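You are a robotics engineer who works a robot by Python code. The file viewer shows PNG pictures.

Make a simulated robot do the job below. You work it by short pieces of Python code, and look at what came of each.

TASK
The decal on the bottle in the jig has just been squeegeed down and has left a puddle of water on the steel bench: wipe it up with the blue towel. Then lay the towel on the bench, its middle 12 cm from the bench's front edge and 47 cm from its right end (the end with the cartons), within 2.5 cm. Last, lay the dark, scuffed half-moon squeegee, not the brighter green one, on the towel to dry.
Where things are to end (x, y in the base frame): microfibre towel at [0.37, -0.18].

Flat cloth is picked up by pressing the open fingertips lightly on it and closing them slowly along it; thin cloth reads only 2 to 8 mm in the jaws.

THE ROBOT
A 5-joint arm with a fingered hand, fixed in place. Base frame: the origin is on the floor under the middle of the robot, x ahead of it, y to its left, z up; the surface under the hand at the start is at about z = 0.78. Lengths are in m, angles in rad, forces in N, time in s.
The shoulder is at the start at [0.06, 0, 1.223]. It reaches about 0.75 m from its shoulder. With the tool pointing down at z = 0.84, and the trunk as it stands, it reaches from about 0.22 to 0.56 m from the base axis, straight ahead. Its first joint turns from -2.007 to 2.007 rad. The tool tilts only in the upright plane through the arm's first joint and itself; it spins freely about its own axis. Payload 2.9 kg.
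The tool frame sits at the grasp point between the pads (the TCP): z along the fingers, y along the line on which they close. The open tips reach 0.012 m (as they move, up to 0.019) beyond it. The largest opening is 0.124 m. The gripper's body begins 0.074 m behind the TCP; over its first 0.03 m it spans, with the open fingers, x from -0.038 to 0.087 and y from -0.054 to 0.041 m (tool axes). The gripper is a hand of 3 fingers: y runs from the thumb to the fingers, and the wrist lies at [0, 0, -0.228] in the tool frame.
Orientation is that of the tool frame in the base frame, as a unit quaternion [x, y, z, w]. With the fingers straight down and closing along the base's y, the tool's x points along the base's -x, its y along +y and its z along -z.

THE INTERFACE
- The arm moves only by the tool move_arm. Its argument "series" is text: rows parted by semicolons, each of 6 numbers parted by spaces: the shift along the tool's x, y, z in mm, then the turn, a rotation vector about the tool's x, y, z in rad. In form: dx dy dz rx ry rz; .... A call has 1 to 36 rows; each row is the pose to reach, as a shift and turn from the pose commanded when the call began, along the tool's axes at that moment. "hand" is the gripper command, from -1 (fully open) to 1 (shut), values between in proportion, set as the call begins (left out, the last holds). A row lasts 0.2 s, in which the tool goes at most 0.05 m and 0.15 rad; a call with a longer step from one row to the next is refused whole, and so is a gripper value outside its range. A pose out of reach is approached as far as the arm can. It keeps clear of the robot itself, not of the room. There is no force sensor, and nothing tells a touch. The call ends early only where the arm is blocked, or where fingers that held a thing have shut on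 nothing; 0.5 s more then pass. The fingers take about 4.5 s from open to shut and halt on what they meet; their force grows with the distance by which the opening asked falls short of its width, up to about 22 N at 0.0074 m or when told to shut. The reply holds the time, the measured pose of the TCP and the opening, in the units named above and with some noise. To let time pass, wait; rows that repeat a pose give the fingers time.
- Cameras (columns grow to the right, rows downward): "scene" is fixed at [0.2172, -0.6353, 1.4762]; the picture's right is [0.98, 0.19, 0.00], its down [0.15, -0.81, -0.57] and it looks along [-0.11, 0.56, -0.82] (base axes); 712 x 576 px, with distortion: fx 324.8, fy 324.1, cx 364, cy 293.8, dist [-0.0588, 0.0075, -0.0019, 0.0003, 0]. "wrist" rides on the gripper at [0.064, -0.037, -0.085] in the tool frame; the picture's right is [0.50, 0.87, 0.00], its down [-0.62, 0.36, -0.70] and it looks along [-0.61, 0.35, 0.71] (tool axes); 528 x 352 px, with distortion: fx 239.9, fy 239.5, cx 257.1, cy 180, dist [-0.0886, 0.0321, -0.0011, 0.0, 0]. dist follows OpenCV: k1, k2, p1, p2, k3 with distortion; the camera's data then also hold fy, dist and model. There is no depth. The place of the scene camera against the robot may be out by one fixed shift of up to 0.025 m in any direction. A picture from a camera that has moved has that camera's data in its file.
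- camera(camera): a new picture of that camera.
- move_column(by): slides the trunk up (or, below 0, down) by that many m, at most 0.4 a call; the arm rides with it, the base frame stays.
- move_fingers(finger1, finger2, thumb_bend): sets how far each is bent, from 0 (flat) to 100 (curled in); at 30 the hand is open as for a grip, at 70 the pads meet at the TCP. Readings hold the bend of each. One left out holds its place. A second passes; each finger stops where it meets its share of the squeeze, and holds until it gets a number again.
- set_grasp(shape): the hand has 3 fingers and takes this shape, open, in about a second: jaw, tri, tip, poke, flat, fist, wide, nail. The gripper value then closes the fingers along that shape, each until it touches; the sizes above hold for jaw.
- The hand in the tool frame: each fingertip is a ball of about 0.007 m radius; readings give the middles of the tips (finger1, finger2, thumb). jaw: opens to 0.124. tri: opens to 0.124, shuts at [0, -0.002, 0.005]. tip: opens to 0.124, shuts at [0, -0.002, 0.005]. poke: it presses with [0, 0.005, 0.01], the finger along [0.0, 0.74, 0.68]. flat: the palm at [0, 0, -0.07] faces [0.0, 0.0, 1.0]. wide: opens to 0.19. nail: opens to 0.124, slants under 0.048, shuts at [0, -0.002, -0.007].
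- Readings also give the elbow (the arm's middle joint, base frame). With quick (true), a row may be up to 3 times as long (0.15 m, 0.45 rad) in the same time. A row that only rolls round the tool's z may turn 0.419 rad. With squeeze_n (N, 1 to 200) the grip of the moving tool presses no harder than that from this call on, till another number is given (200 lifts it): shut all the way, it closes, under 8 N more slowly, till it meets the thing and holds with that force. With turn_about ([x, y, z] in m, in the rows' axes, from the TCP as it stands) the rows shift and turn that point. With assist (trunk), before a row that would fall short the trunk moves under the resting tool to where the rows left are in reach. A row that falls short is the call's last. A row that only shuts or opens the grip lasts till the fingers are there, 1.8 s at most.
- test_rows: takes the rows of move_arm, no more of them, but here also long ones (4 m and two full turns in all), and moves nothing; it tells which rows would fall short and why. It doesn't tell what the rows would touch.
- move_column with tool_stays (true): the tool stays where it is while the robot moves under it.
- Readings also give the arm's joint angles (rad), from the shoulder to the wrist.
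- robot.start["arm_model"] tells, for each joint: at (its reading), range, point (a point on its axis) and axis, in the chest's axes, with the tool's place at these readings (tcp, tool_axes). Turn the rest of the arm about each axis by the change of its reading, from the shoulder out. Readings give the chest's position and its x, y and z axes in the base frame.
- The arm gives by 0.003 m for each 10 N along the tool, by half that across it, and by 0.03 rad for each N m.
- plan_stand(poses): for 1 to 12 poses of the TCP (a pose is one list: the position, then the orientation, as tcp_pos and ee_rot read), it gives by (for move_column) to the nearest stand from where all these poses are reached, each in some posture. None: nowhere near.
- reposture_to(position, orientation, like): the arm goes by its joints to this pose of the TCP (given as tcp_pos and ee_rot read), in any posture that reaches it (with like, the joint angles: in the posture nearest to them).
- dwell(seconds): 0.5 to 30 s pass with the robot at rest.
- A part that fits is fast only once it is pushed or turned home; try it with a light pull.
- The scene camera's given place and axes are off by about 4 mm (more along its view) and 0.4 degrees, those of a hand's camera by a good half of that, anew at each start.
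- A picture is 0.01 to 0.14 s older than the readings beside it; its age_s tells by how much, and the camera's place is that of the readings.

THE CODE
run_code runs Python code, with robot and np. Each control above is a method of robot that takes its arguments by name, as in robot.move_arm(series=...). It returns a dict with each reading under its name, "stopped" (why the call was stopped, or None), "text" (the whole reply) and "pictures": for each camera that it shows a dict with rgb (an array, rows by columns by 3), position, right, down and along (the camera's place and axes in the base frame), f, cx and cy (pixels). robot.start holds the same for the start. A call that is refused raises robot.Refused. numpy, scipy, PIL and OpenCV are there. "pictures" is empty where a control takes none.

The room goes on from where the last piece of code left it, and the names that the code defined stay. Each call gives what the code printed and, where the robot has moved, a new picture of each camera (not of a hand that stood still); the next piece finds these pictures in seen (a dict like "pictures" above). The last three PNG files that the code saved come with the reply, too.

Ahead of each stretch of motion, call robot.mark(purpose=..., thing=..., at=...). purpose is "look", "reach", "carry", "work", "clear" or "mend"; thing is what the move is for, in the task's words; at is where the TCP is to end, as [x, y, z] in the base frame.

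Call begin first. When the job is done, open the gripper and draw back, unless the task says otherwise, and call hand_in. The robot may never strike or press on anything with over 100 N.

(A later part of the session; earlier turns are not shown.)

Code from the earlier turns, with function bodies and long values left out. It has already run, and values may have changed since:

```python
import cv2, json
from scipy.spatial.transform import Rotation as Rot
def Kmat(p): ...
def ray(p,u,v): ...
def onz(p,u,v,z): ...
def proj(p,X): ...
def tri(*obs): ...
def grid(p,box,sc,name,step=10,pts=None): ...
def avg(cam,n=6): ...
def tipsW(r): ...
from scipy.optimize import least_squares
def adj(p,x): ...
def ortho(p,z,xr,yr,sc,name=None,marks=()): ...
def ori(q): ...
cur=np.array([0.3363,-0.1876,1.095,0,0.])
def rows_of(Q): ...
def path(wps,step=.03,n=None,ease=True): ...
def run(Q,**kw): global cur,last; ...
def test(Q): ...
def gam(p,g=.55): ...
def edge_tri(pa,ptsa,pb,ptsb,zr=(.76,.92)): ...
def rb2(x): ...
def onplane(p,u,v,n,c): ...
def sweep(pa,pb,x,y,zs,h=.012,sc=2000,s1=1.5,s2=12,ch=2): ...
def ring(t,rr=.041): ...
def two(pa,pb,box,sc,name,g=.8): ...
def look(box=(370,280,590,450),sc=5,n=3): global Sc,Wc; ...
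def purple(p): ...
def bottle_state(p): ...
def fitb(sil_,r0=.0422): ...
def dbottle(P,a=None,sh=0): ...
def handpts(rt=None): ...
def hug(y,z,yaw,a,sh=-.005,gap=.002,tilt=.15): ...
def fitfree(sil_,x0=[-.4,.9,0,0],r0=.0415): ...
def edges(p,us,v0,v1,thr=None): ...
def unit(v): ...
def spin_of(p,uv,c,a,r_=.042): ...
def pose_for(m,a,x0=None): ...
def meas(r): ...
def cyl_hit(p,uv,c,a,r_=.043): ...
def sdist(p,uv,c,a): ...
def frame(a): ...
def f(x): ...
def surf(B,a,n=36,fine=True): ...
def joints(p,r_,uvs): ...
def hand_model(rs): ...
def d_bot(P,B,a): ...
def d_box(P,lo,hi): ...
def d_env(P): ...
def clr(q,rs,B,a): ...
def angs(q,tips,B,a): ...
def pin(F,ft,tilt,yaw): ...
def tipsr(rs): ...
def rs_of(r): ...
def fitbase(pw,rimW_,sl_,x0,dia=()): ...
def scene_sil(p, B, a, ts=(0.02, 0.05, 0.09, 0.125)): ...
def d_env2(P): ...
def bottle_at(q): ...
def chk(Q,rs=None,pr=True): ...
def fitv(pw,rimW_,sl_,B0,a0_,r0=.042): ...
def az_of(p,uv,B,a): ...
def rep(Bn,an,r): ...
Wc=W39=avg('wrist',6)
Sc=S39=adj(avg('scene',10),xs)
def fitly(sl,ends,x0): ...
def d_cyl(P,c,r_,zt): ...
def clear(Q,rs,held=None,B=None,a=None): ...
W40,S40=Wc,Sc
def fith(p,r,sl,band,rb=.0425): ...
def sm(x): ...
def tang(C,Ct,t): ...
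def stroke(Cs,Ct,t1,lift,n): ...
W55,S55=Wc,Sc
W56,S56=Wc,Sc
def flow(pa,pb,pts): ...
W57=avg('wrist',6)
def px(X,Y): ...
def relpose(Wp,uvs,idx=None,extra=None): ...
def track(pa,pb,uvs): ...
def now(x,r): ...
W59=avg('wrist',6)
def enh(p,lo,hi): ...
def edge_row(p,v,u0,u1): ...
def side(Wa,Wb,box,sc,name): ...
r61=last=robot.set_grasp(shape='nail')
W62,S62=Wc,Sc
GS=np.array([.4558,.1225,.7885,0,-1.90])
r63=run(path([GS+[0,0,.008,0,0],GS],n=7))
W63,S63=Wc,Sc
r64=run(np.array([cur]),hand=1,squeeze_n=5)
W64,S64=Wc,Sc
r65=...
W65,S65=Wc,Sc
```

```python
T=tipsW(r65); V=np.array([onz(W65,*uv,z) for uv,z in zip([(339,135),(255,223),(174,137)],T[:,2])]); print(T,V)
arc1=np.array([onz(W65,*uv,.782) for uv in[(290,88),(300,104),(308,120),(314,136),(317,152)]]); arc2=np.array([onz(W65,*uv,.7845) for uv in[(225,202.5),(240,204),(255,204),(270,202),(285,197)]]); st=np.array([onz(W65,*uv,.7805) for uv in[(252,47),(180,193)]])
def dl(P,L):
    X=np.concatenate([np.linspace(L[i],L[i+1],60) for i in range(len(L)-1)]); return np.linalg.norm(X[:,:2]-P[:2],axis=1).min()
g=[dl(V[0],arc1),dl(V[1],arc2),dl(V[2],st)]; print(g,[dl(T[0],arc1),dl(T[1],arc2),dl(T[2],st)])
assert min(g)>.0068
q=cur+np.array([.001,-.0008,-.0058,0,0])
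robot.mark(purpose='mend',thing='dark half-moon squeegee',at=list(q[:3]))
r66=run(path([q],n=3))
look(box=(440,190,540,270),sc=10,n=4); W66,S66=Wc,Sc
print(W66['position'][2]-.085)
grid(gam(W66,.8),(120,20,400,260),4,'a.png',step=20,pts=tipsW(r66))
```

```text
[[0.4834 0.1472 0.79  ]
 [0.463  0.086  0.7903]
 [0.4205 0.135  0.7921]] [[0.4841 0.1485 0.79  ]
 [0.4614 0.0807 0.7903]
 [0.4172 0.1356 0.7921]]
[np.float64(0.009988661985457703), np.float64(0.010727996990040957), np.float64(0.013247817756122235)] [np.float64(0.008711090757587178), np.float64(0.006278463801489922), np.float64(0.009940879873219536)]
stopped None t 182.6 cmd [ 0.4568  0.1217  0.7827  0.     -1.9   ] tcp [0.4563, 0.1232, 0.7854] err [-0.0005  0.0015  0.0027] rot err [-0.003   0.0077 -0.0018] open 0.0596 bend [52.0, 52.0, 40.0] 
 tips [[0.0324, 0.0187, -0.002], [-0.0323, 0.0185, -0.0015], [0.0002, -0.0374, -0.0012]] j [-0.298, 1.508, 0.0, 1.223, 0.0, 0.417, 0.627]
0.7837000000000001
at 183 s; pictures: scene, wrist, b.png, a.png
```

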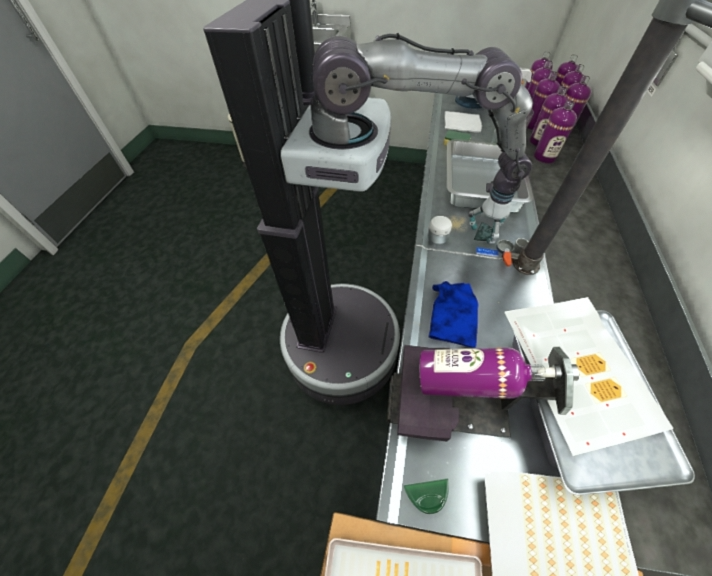

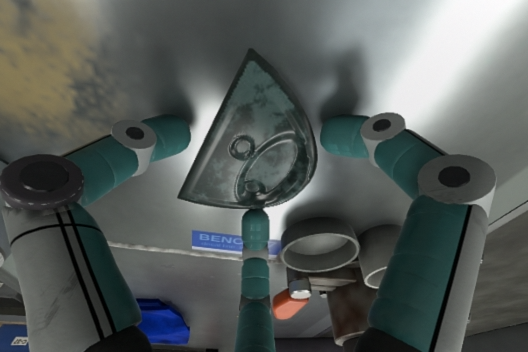

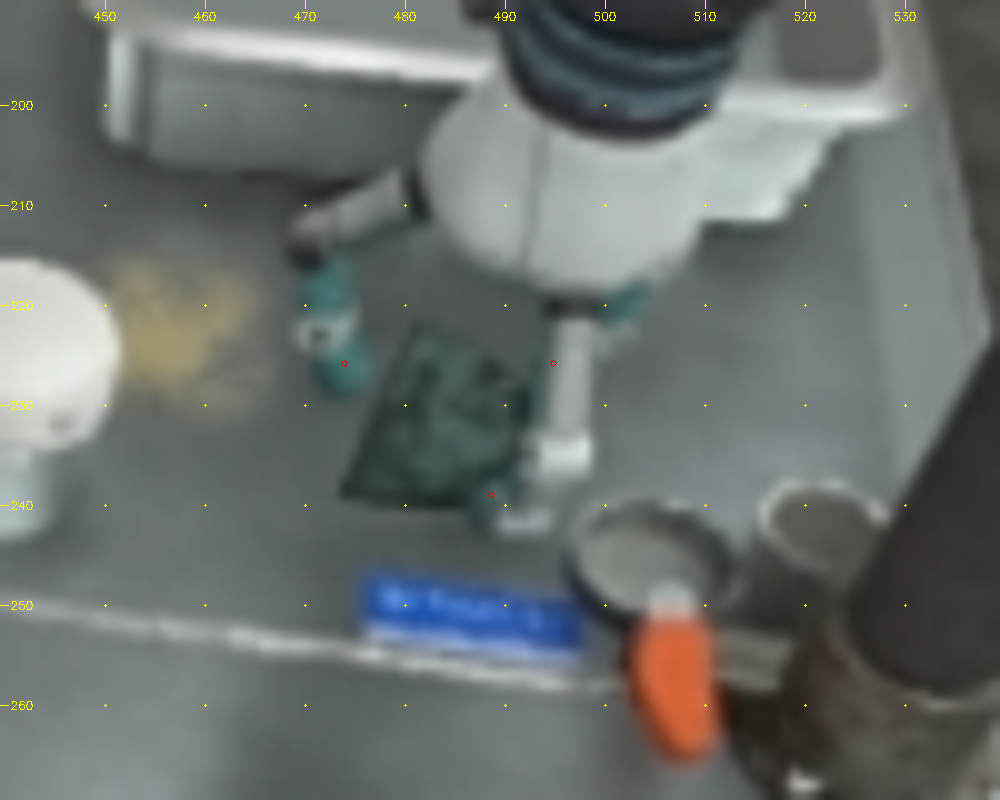

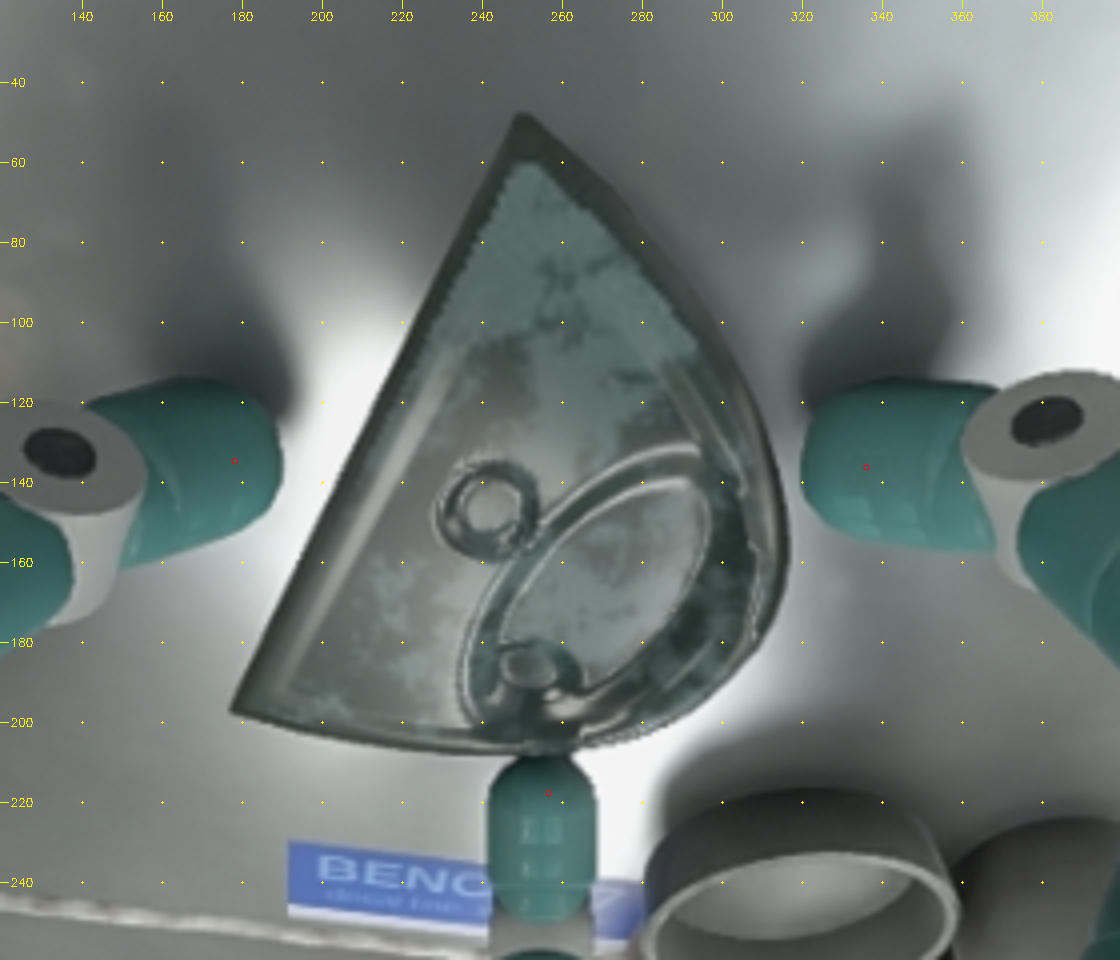

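```python
Q=np.array([cur+[0,0,dz,0,0] for dz in(-.0028,-.0042)])
robot.mark(purpose='mend',thing='dark half-moon squeegee',at=list(Q[-1,:3]))
r67=run(Q,hand=1,squeeze_n=5)
look(box=(440,190,540,270),sc=10,n=4); W67,S67=Wc,Sc
print(W67['position'][2]-.085)
grid(gam(W67,.8),(120,20,400,260),4,'a.png',step=20,pts=tipsW(r67))
```

```text
stopped None t 183.4 cmd [ 0.4568  0.1217  0.7785  0.     -1.9   ] tcp [0.4579, 0.1237, 0.7809] err [0.0011 0.002  0.0024] rot err [-0.0051  0.0037  0.001 ] open 0.0517 bend [56.0, 56.0, 43.0] 
 tips [[0.0281, 0.0157, -0.006], [-0.0274, 0.0155, -0.0045], [-0.0002, -0.0308, -0.0068]] j [-0.298, 1.524, 0.0, 1.208, 0.0, 0.414, 0.627]
0.7808
at 185 s; pictures: scene, wrist, b.png, a.png
```

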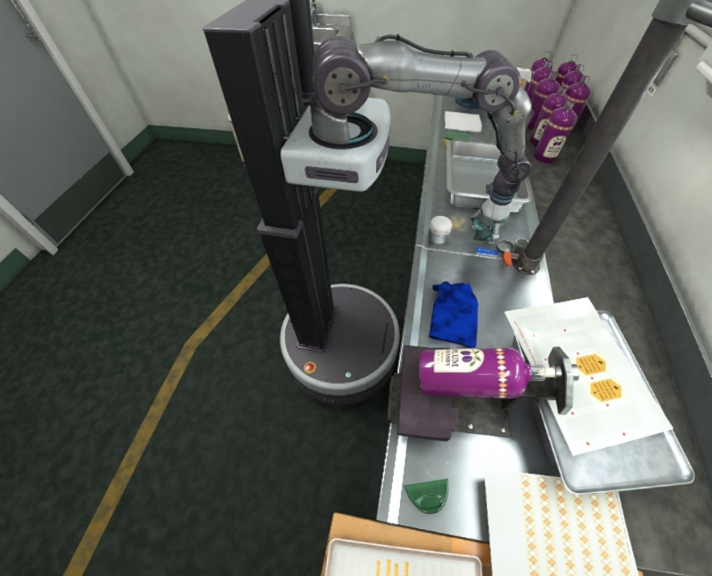

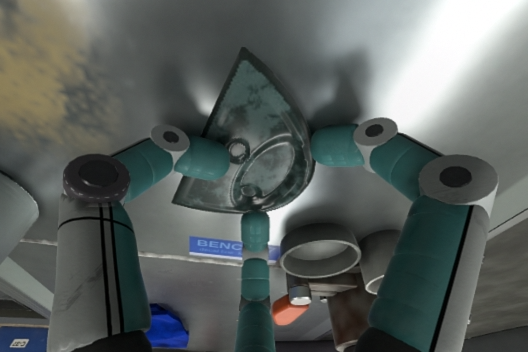

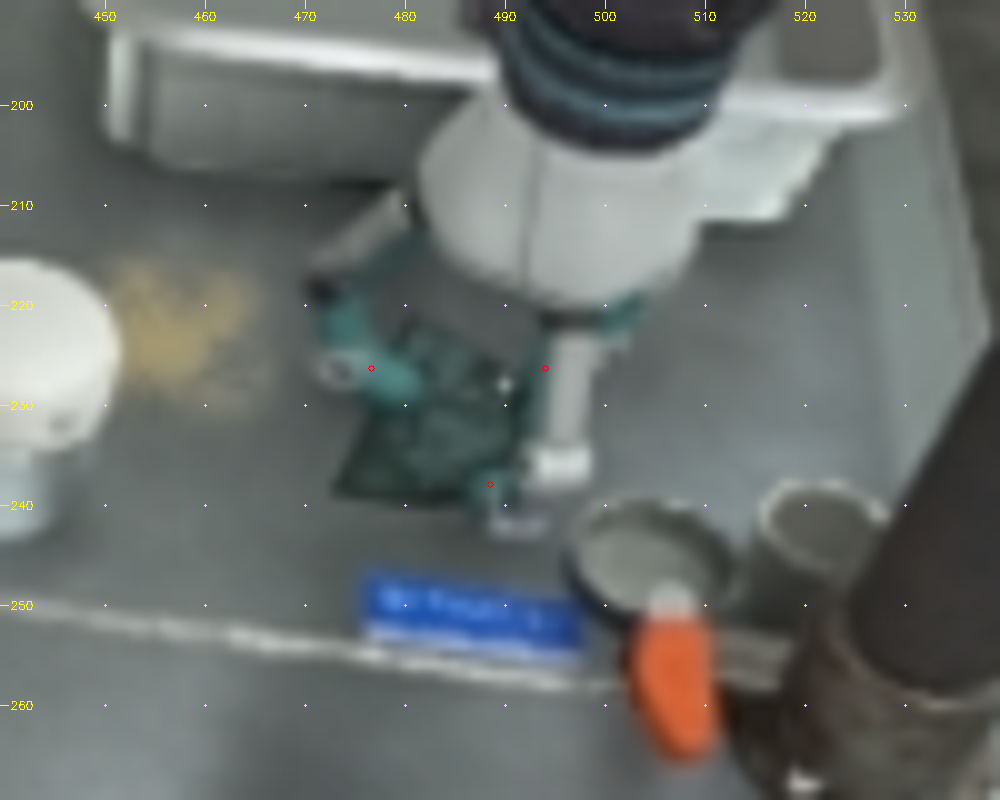

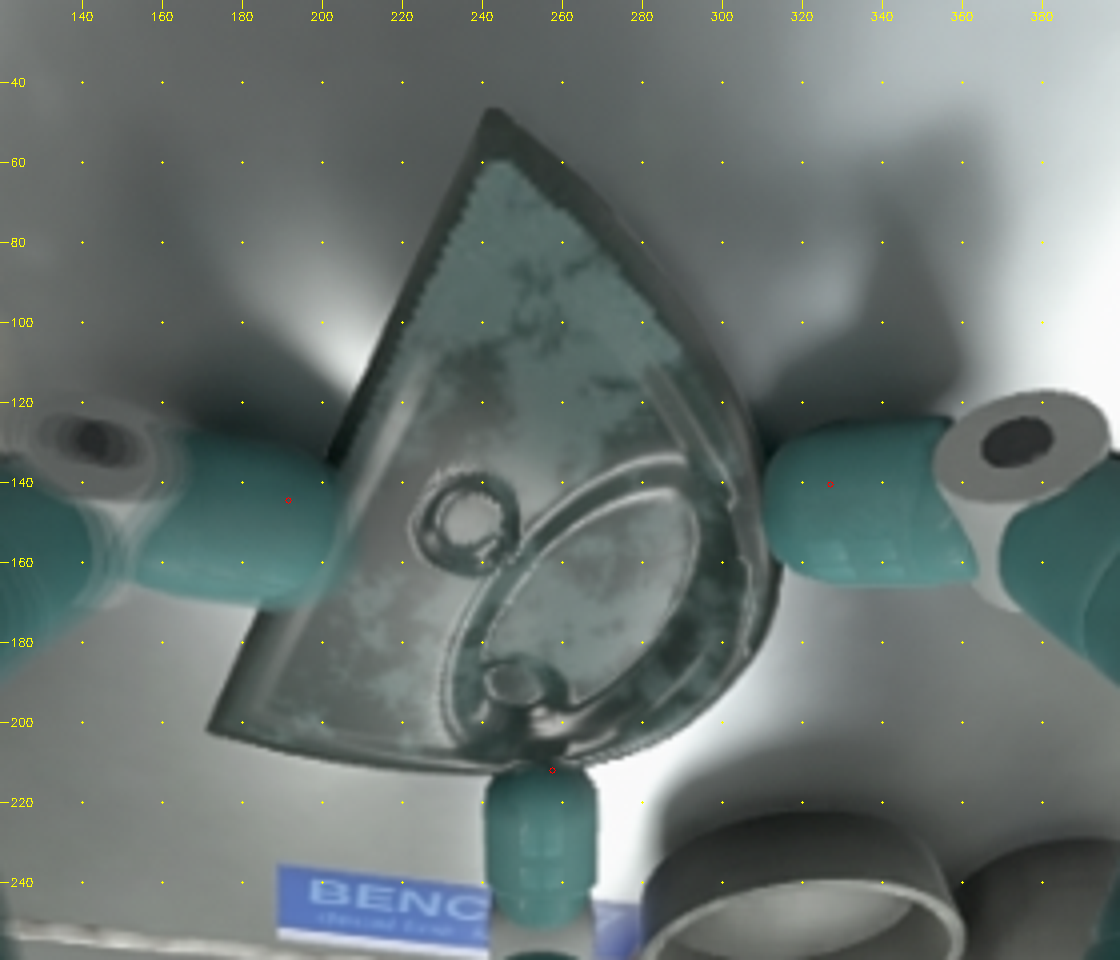

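```python
Q=np.array([cur+[0,0,dz,0,0] for dz in(.003,.007,.012,.018,.024)])
robot.mark(purpose='mend',thing='dark half-moon squeegee',at=list(Q[-1,:3]))
r68=run(Q)
look(box=(440,190,540,270),sc=10,n=4); W68,S68=Wc,Sc
grid(gam(W68,.8),(120,0,400,260),4,'a.png',step=20,pts=tipsW(r68))
```

```text
stopped None t 186.4 cmd [ 0.4568  0.1217  0.8025  0.     -1.9   ] tcp [0.4551, 0.1231, 0.8052] err [-0.0017  0.0014  0.0027] rot err [-0.0035  0.0049  0.001 ] open 0.027 bend [66.0, 66.0, 56.0] 
 tips [[0.0172, 0.0097, -0.0068], [-0.0163, 0.01, -0.0071], [0.0005, -0.0182, -0.0078]] j [-0.298, 1.442, 0.0, 1.297, 0.0, 0.407, 0.628]
at 187 s; pictures: scene, wrist, b.png, a.png
```

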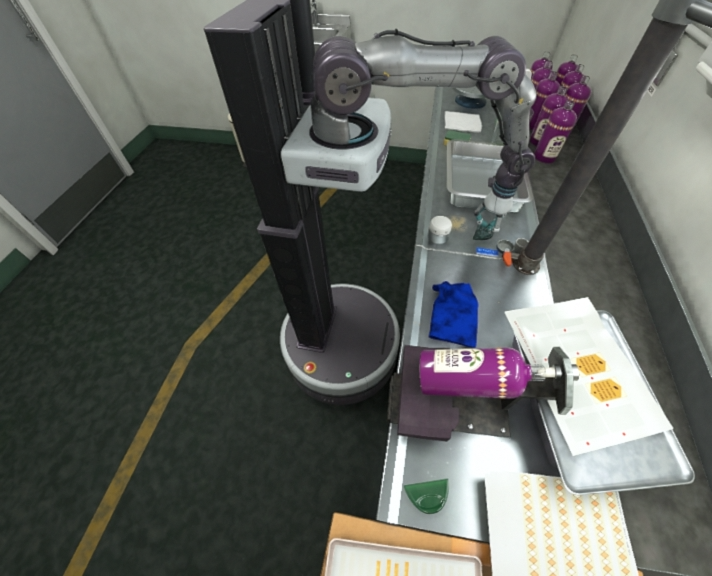

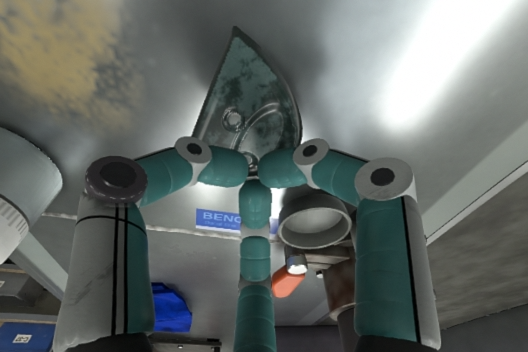

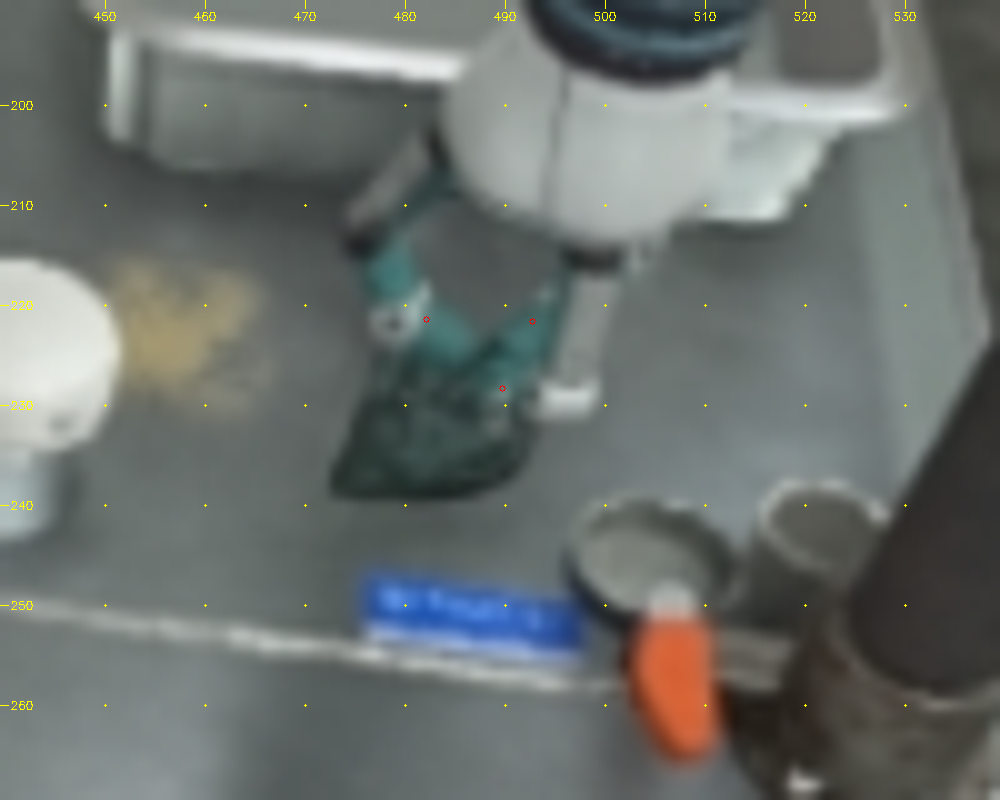

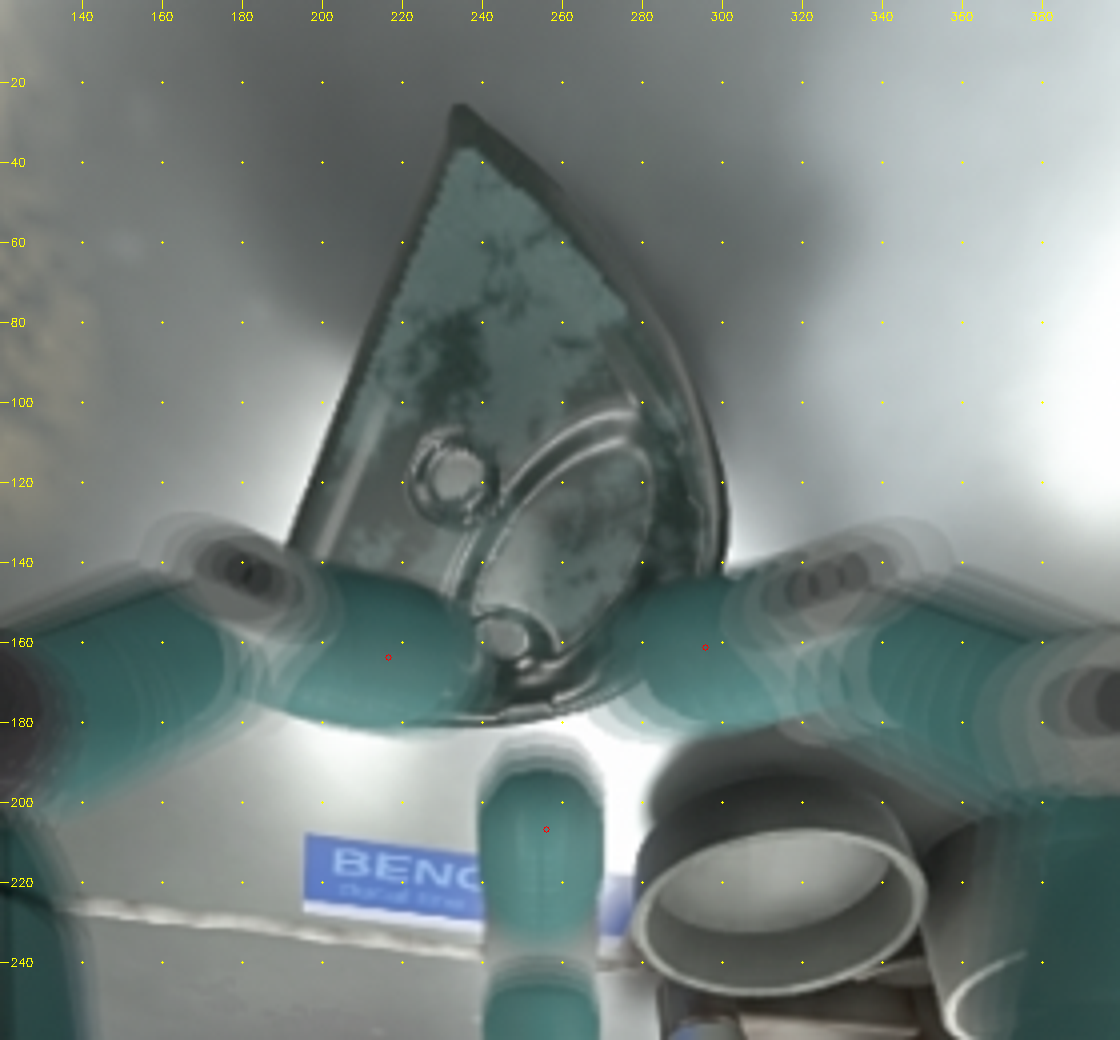

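```python
W68=avg('wrist',4)
def pair(p,a,b): return onz(p,*a,.7805),onz(p,*b,.7805)
c1,c2=pair(W62,(252,16),(193,144)); e=unit(c1-c2); nrm=np.array([e[1],-e[0],0]); m0=(c1+c2)/2; print(np.linalg.norm(c1-c2),np.degrees(np.arctan2(e[1],e[0])))
im=ortho(W62,.7795,(.39,.53),(.05,.20),6000).astype(float)
mask=((im[...,1]-im[...,0]>7)|(im.mean(2)<55)).astype(np.uint8); mask=cv2.morphologyEx(mask,cv2.MORPH_CLOSE,np.ones((9,9)))
cs,_=cv2.findContours(mask,cv2.RETR_EXTERNAL,cv2.CHAIN_APPROX_NONE)
cn=[c for c in cs if cv2.pointPolygonTest(c,(380,420),False)>0][0][:,0]; P=np.c_[.39+cn[:,0]/6000,.20-cn[:,1]/6000,np.full(len(cn),.7805)]
U=(P-m0)@e; Sx=(P-m0)@nrm
for s in np.arange(.004,.052,.004):
    k=np.abs(Sx-s)<.0004
    if k.any(): print(round(s,3),U[k].max().round(4),U[k].min().round(4))
print(Sx.max())
print('ring1',tri((W62,245,94),(W67,236,149),(W66,241,147)),tri((W62,245,94),(W63,243,138),(W40,452,20)))
print('ring2',tri((W62,253,131),(W63,252,178),(W40,418,48)))
grid(gam(W40,.8),(375,0,528,90),7,'b.png',step=10)
ims=[]
for p_ in (W55,W56,W57,W59):
    uv=proj(p_,np.array([[.452,.125,.782]]))[0]; print(uv)
W61=r61 and seen
grid(gam(W68,.8),(120,0,400,260),4,'a.png',step=20)
grid(enh(W55,20,130),(470,300,528,338),18,'c.png',step=5)
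```

```text
0.08752019355833102 71.28608040767428
0.004 0.0722 -0.0441
0.008 0.0736 -0.0435
0.012 0.0749 -0.0423
0.016 0.0763 -0.0412
0.02 0.0776 -0.0405
0.024 0.079 -0.0393
0.028 0.0804 -0.038
0.032 0.0817 -0.0364
0.036 0.0831 -0.0355
0.04 0.0844 -0.0375
0.044 0.0858 -0.0402
0.048 0.0872 -0.0241
0.1030214600673823
ring1 (array([0.4465, 0.1412, 0.7961]), [2.959004754706852e-05, 0.0002679308956759499, 0.0002912081850916327]) (array([0.4468, 0.1339, 0.7824]), [0.0008538451316623996, 0.0008222512419098564, 0.00020475302986338724])
ring2 (array([0.4554, 0.1114, 0.7849]), [0.0006315681988724168, 0.0005781608001728559, 0.00039626347932860485])
[499.2269 316.5343]
[540.5968 339.3785]
[549.2162 341.225 ]
[547.4487 339.1494]
at 187 s; pictures: b.png, a.png, c.png
```

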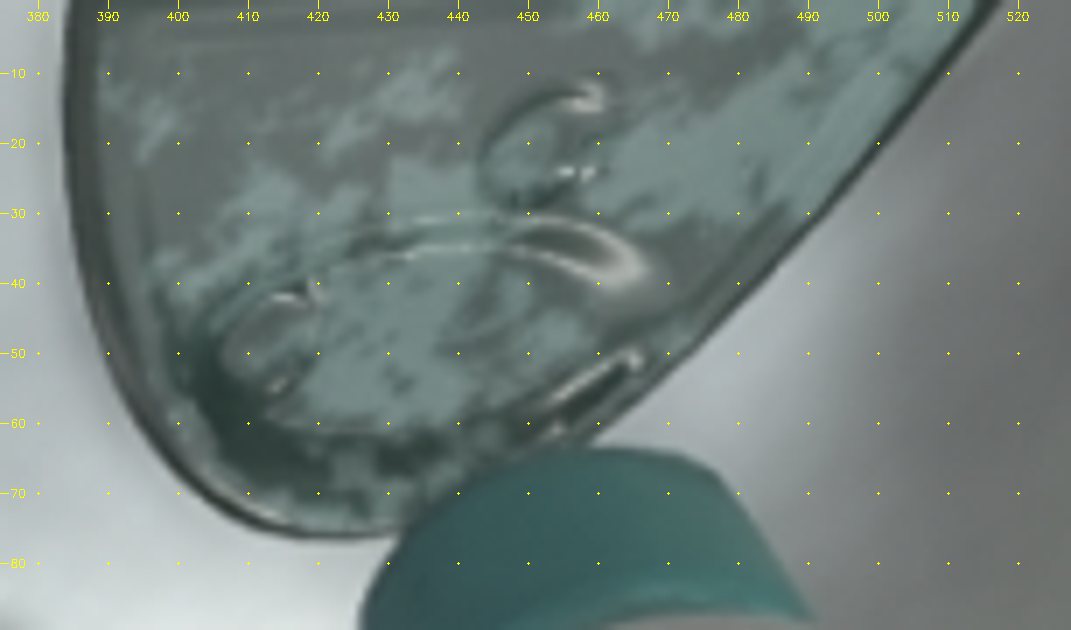

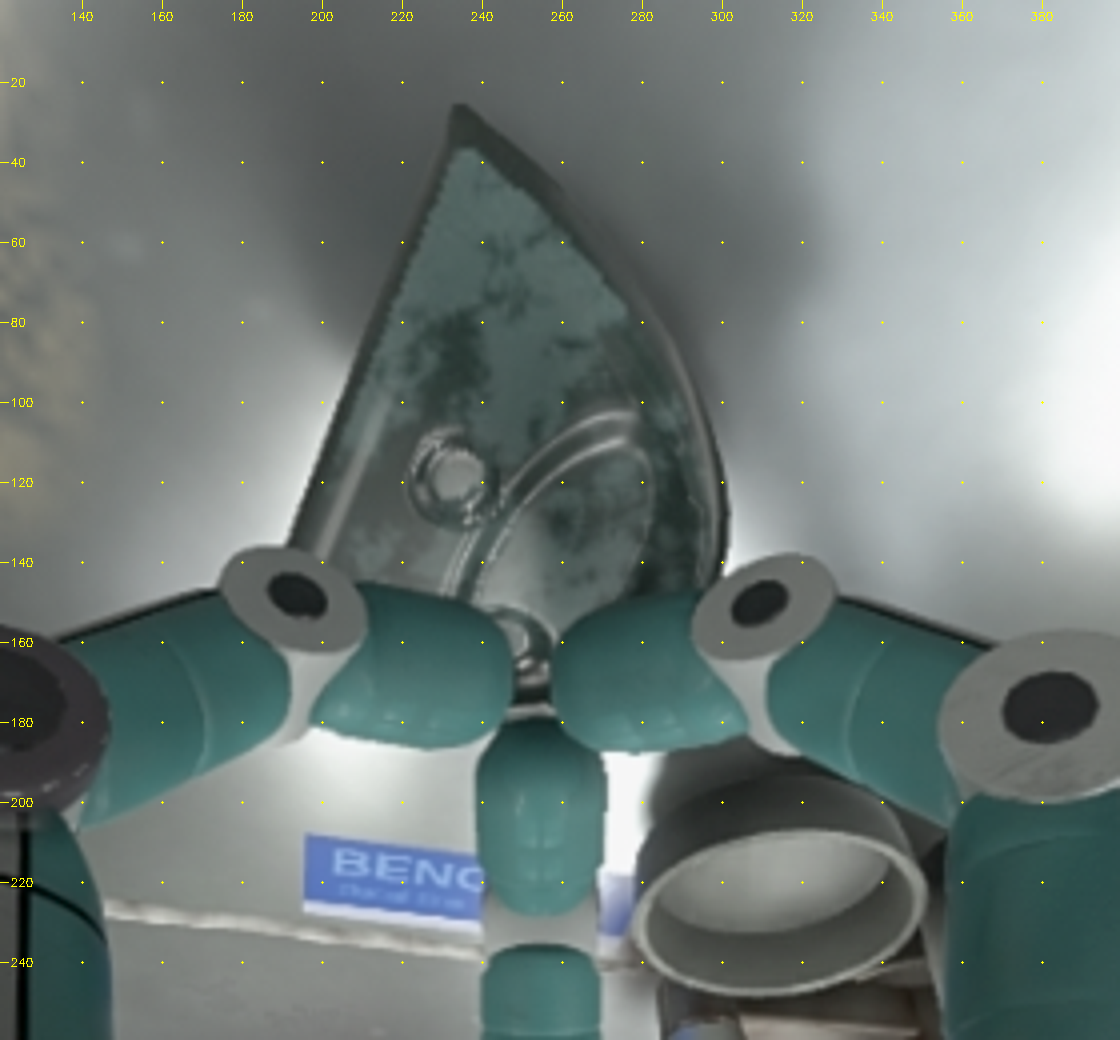

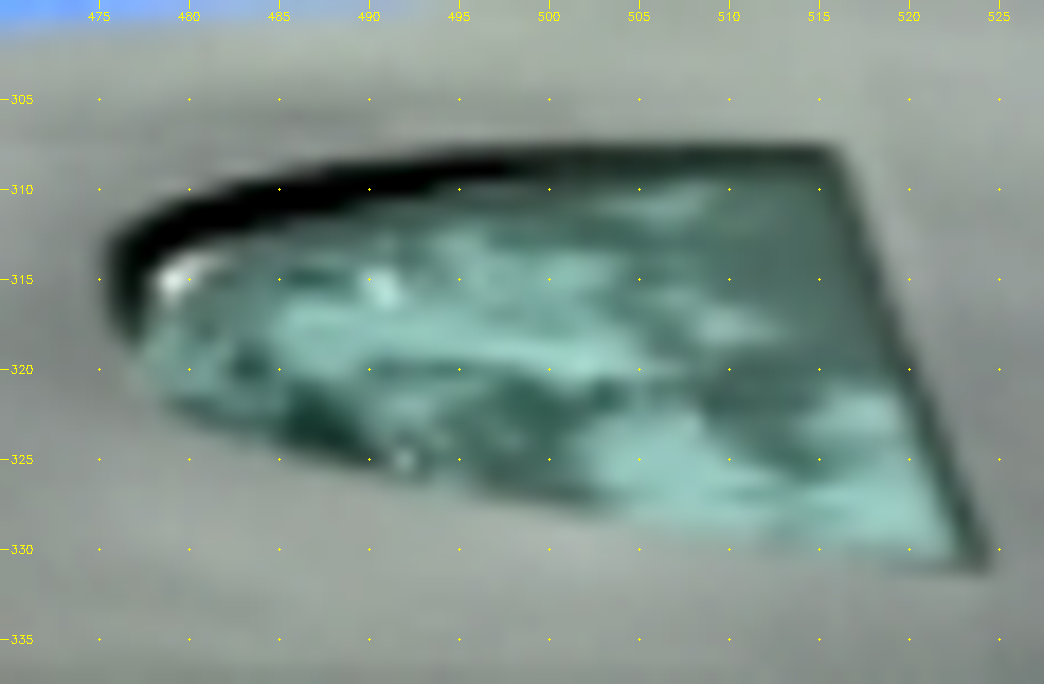

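```python
def o2w(l): l=np.array(l,float); return np.c_[.39+l[:,0]/6000,.20-l[:,1]/6000,np.full(len(l),.781)]
def relevel(P,z,p): c=np.array(p['position']); return c+(P-c)*((z-c[2])/(P[:,2]-c[2]))[:,None]
nr=relevel(o2w([(328,153),(365,172),(400,196),(430,220),(460,250),(487,280),(510,310),(530,342),(545,372),(565,440)]),np.full(10,.7797),W62)
fr=o2w([(158,652),(195,660),(230,665),(300,669),(340,666),(380,660),(415,651),(450,638),(510,595),(550,530)])
fr=relevel(fr,.7793+np.clip(.0015+.085*((fr-m0)@nrm),0,.0052),W62)
A_=np.r_[np.c_[(nr-m0)@nrm,(nr-m0)@e],np.c_[(fr-m0)@nrm,-(fr-m0)@e]]; print(A_.round(4))
k=A_[:,0]<.043; pf=np.polyfit(A_[k,0],A_[k,1],3)
for s in (.008,.012,.016,.02,.024,.028,.032):
    sl_=-np.polyval(np.polyder(pf),s); h=1.7+85*s+.3; el=np.arcsin((7-h)/7)
    print(s,np.polyval(pf,s).round(4),np.degrees(np.arctan(sl_)).round(),np.degrees(el).round(),np.degrees(np.arccos(np.cos(el)*np.cos(np.arctan(sl_)))).round())
c1n,c2n=onz(W68,233.5,25.5,.7805),onz(W68,191,135,.7805); en=unit(c1n-c2n); nn=np.array([en[1],-en[0],0]); mn=c1n-.0438*en
print(c1n,np.degrees(np.arctan2(en[1],en[0])),mn, 'ring',(onz(W68,233,118,.7825)-mn)@en,(onz(W68,233,118,.7825)-mn)@nn,(onz(W62,245,94,.7825)-m0)@e,(onz(W62,245,94,.7825)-m0)@nrm)
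```

```text
[[0.0003 0.0437]
 [0.0072 0.0427]
 [0.0141 0.0408]
 [0.0202 0.0385]
 [0.0266 0.0354]
 [0.0325 0.0321]
 [0.0378 0.0285]
 [0.0427 0.0245]
 [0.0467 0.0205]
 [0.0536 0.0108]
 [0.0001 0.0441]
 [0.0063 0.043 ]
 [0.012  0.0415]
 [0.023  0.0377]
 [0.0289 0.0347]
 [0.0346 0.0313]
 [0.0394 0.0278]
 [0.044  0.0238]
 [0.051  0.014 ]
 [0.0538 0.002 ]]
0.008 0.0425 13.0 38.0 40.0
0.012 0.0414 16.0 35.0 38.0
0.016 0.0402 19.0 31.0 36.0
0.02 0.0387 22.0 28.0 35.0
0.024 0.037 25.0 25.0 35.0
0.028 0.035 28.0 22.0 35.0
0.032 0.0327 32.0 19.0 37.0
[0.4367 0.1734 0.7805] 74.13543127333877 [0.4248 0.1313 0.7805] ring 0.007032729834003481 0.01573068706647304 0.007114649285422328 0.01498914621876573
at 187 s; pictures: none, as the robot has not moved
```

```python
GS=np.array([.431,.129,.7905,0,-1.848])
res=clear([GS],[.055,.055,.086])
robot.mark(purpose='mend',thing='dark half-moon squeegee',at=list(GS[:3]))
run(path([GS+[0,0,.0195,0,0]],n=4),hand=-.55,squeeze_n=10)
r69=last=robot.move_fingers(finger1=38,finger2=38,thumb_bend=15); print(r69['bend'],r69['fingertips'])
look(box=(440,190,540,270),sc=10,n=4); W69,S69=Wc,Sc
grid(gam(W69,.8),(60,0,460,260),3,'a.png',step=20,pts=tipsW(r69))
```

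```text
{('cam', 'tub'): np.float64(13.5), ('f1', 'bench'): np.float64(-1.0), ('f1', 'sq'): np.float64(-7.0), ('f1', 'tub'): np.float64(15.3), ('f2', 'bench'): np.float64(-1.0), ('f2', 'sq'): np.float64(4.8), ('th', 'bench'): np.float64(9.0)}
stopped None t 188.4 cmd [ 0.431  0.129  0.81   0.    -1.848] tcp [0.4306, 0.1306, 0.8098] err [-0.0004  0.0016 -0.0002] rot err [-0.0016 -0.0012 -0.0038] open 0.0945 bend [39.0, 40.0, 39.0] 
 tips [[0.0477, 0.0275, 0.0049], [-0.0467, 0.0274, 0.0046], [0.0004, -0.0549, 0.0046]] j [-0.335, 1.382, 0.0, 1.466, 0.0, 0.29, 0.616]
[38.0, 38.0, 34.0] [[0.0493, 0.0282, 0.0051], [-0.0485, 0.0279, 0.0051], [-0.0003, -0.0703, 0.0022]]
at 190 s; pictures: scene, wrist, b.png, a.png
```

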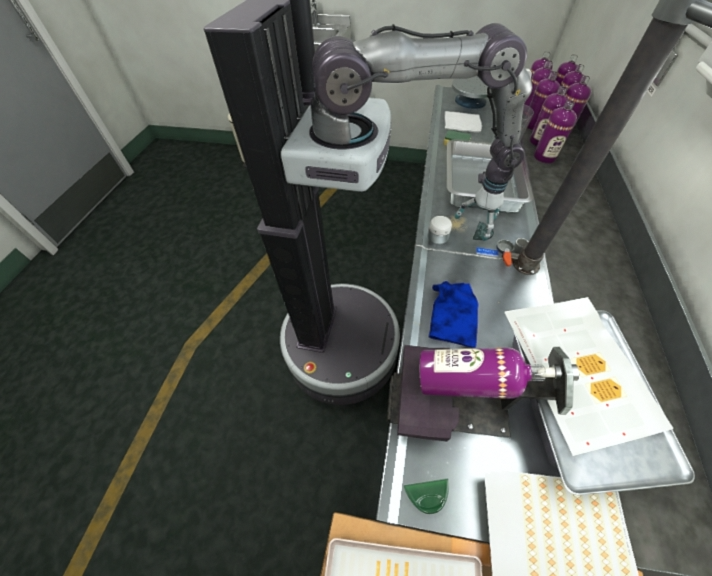

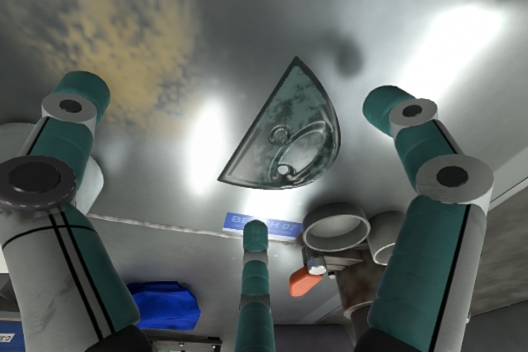

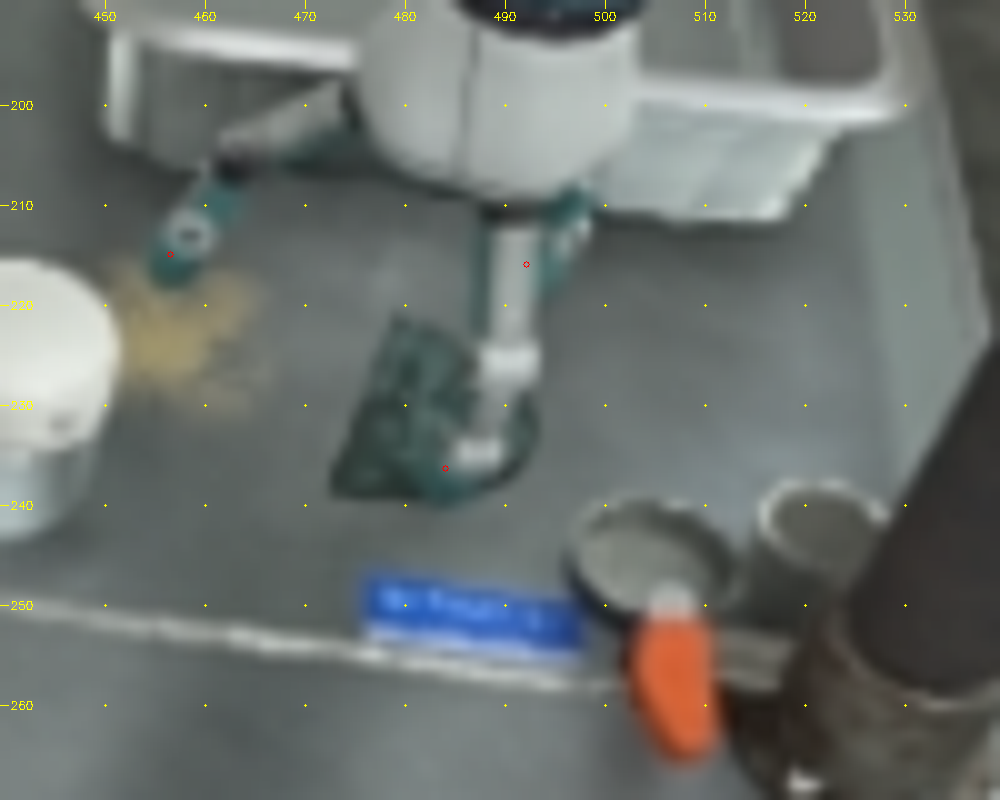

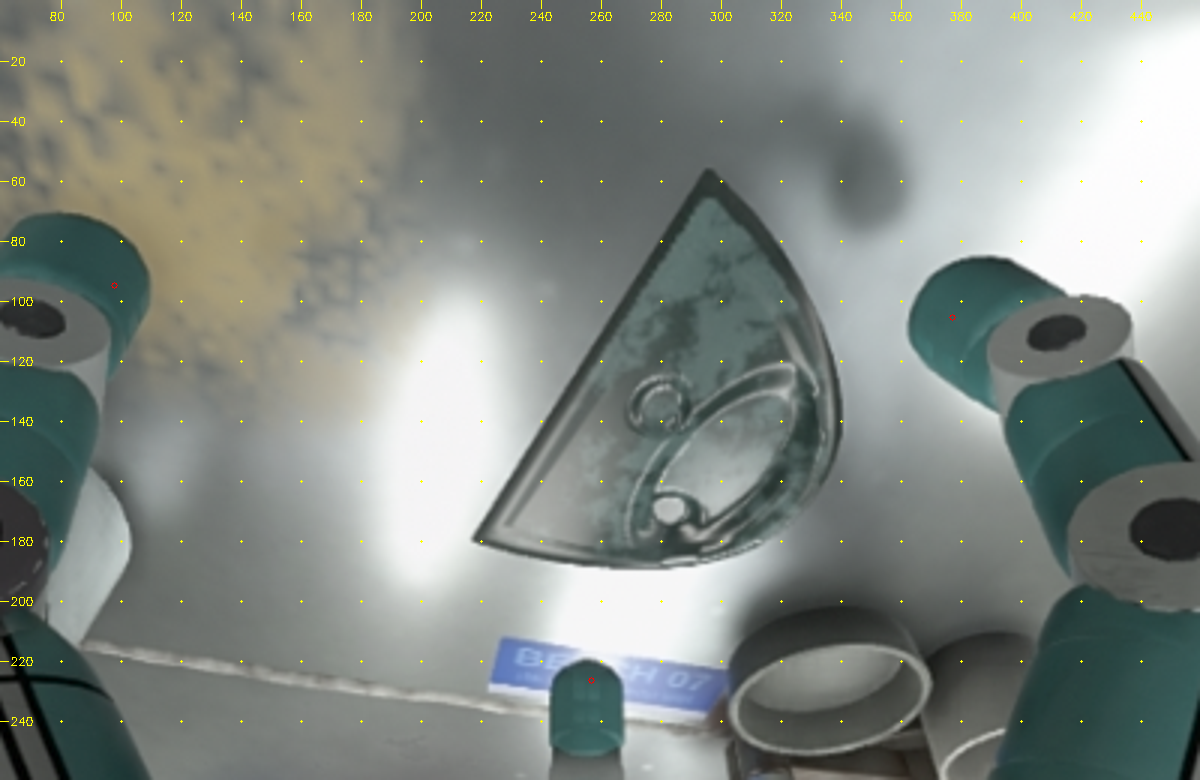

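```python
def wadj(p,x):
    q=dict(p); M=np.stack([p['right'],p['down'],p['along']],1); q['position']=np.array(p['position'])+M@x[:3]
    M2=M@Rot.from_rotvec(x[3:6]).as_matrix(); q['right'],q['down'],q['along']=M2.T; return q
def tool_of(p,r):
    R=meas(r)[1]; return np.array(p['position'])-R.apply([.064,-.037,-.085]),R
obsT=[(W69,r69,[(381,106),(255,231),None]),(W65,r65,[(339,135),(255,223),(174,137)]),(W63,r63,[(343,124),(255,219),(165,124)]),(W66,r66,[(339,135),(255,222),(171,135)])]
def f(x):
    out=[]
    for p_,r_,uvs in obsT:
        P,R=tool_of(p_,r_); T=R.apply(r_['fingertips'])+P; pr=proj(wadj(p_,x),T)
        for a_,b_ in zip(pr,uvs):
            if b_: out+=list((a_-b_)/2.5)
    for a_,b_ in [((252,16),(254,40)),((193,144),(178,189))]:
        out+=list((onz(wadj(W62,x),*a_,.7805)-onz(wadj(W63,x),*b_,.7805))[:2]/.0008)
    return np.r_[out,x[:2]/.003,x[2]/.005,x[3:]/.005]
o=least_squares(f,np.zeros(6),x_scale=.01); xw=o.x; print(xw,o.fun.round(1))
def sqpose(p,a,b):
    p=wadj(p,xw); c1,c2=onz(p,*a,.7805),onz(p,*b,.7805); e=unit(c1-c2); print('mid',(c1+c2)/2,'L',np.linalg.norm(c1-c2),'dir',np.degrees(np.arctan2(e[1],e[0]))); return (c1+c2)/2,e,np.array([e[1],-e[0],0])
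mn,en,nn=sqpose(W69,(295.5,55.5),(217,179.5))
P,R=tool_of(W69,r69); T=R.apply(r69['fingertips'])+P; print(P,[(round((t-mn)@en,4),round((t-mn)@nn,4)) for t in T])
```

```text
[ 0.0008 -0.0015  0.0063  0.0021  0.0003 -0.0009] [ 0.7 -0.5  0.4 -0.3 -0.1  0.7  0.9 -0.4 -0.3  0.8 -0.8  0.6  0.4 -0.3
 -0.4 -0.4 -0.3  0.3 -0.1 -0.5  0.2 -0.4  0.3 -0.1  0.7  0.1  0.3 -0.5
  1.3  0.4  0.1 -0.2]
mid [0.4272 0.1315 0.7805] L 0.08426634968524802 dir 74.46404784940302
[0.4315 0.1302 0.8087] [(np.float64(0.0489), np.float64(0.0332)), (np.float64(-0.0489), np.float64(0.032)), (np.float64(0.0003), np.float64(-0.0658))]
at 190 s; pictures: none, as the robot has not moved
```

```python
GS=np.array([.4302,.1292,.7897,0,-1.842])
robot.mark(purpose='mend',thing='dark half-moon squeegee',at=list(GS[:3]))
r70=run(path([GS],n=4))
W70=avg('wrist',4); print(W70['position'][2]-.085)
r71=last=robot.move_fingers(finger1=51,finger2=51); print(r71['bend'],r71['fingertips'],r71['tcp_pos'],r71['clock'])
look(box=(440,190,540,270),sc=10,n=4); W71,S71=Wc,Sc
side(W70,W71,(180,20,440,260),2.4,'a.png')
```

```text
stopped None t 191.0 cmd [ 0.4302  0.1292  0.7897  0.     -1.842 ] tcp [0.4297, 0.1319, 0.7918] err [-0.0005  0.0027  0.0021] rot err [ 0.0008 -0.0044 -0.001 ] open 0.1032 bend [38.0, 38.0, 31.0] 
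 tips [[0.0493, 0.0282, 0.0051], [-0.0485, 0.0279, 0.0051], [-0.0001, -0.0792, -0.0007]] j [-0.335, 1.443, 0.0, 1.414, 0.0, 0.281, 0.607]
0.7916000000000001
[40.0, 40.0, 21.0] [[0.0465, 0.0257, 0.0042], [-0.0465, 0.0254, 0.0051], [0.0006, -0.0848, -0.0032]] [0.4303, 0.1304, 0.7916] 191.9
at 192 s; pictures: scene, wrist, b.png, a.png
```

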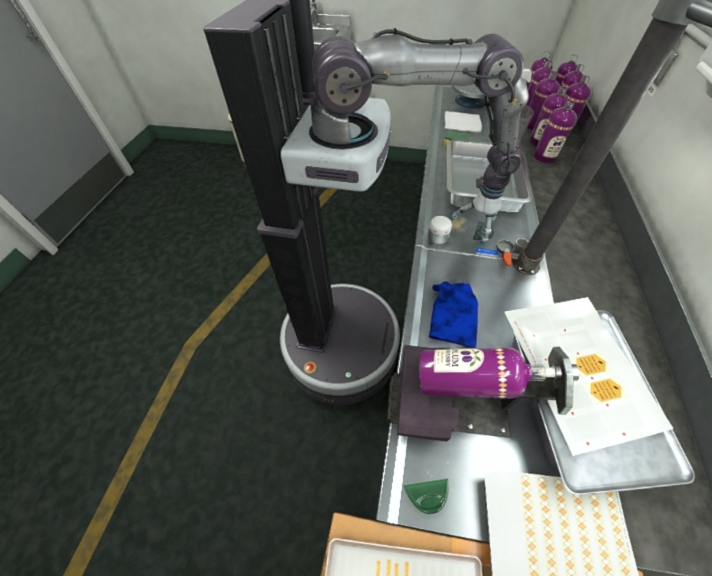

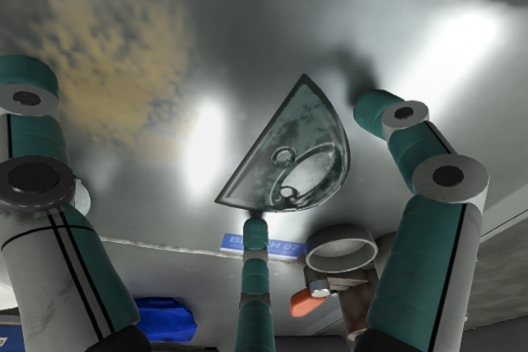

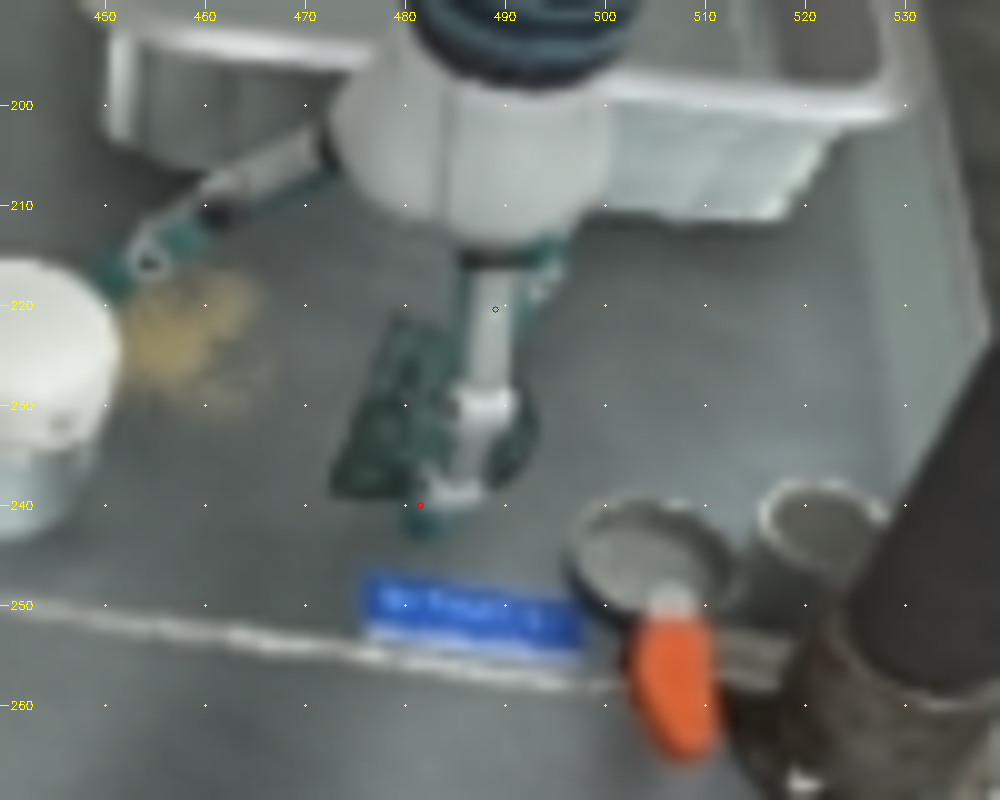

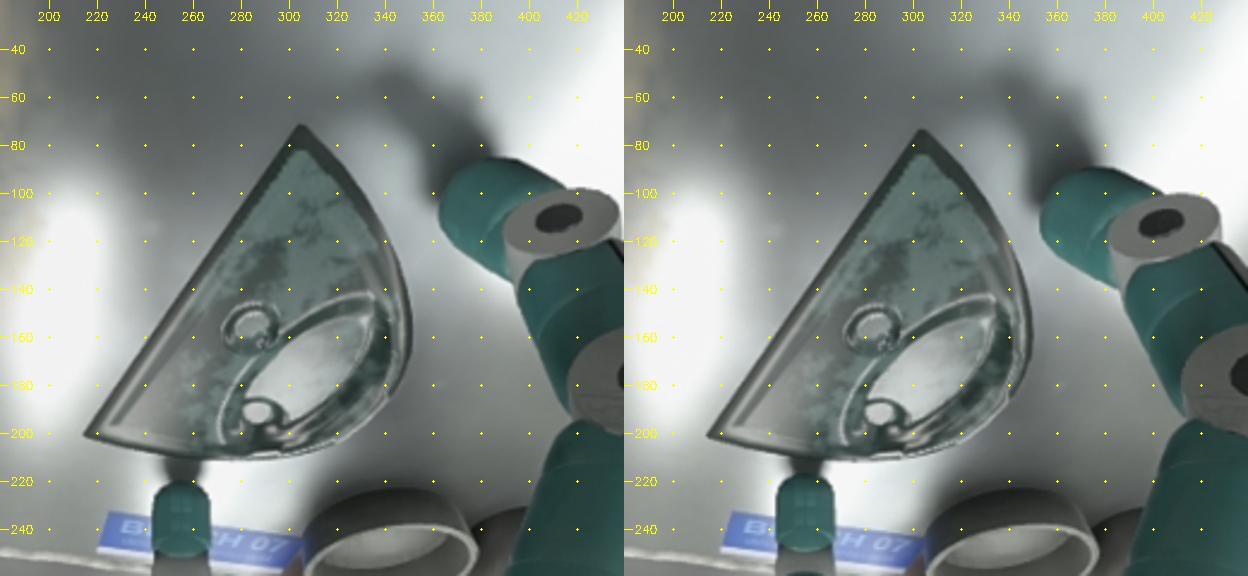

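```python
r72=last=robot.dwell(seconds=1.5); print(r72['bend'],r72['fingertips'],r72['tcp_pos'],r72['clock'])
look(box=(440,190,540,270),sc=10,n=4); W72,S72=Wc,Sc
side(W71,W72,(180,20,440,260),2.4,'a.png')
```

```text
[40.0, 40.0, 19.0] [[0.0465, 0.0257, 0.0042], [-0.0453, 0.0266, 0.0045], [-0.0001, -0.085, -0.0034]] [0.4302, 0.1303, 0.7916] 193.4
at 193 s; pictures: scene, wrist, b.png, a.png
```

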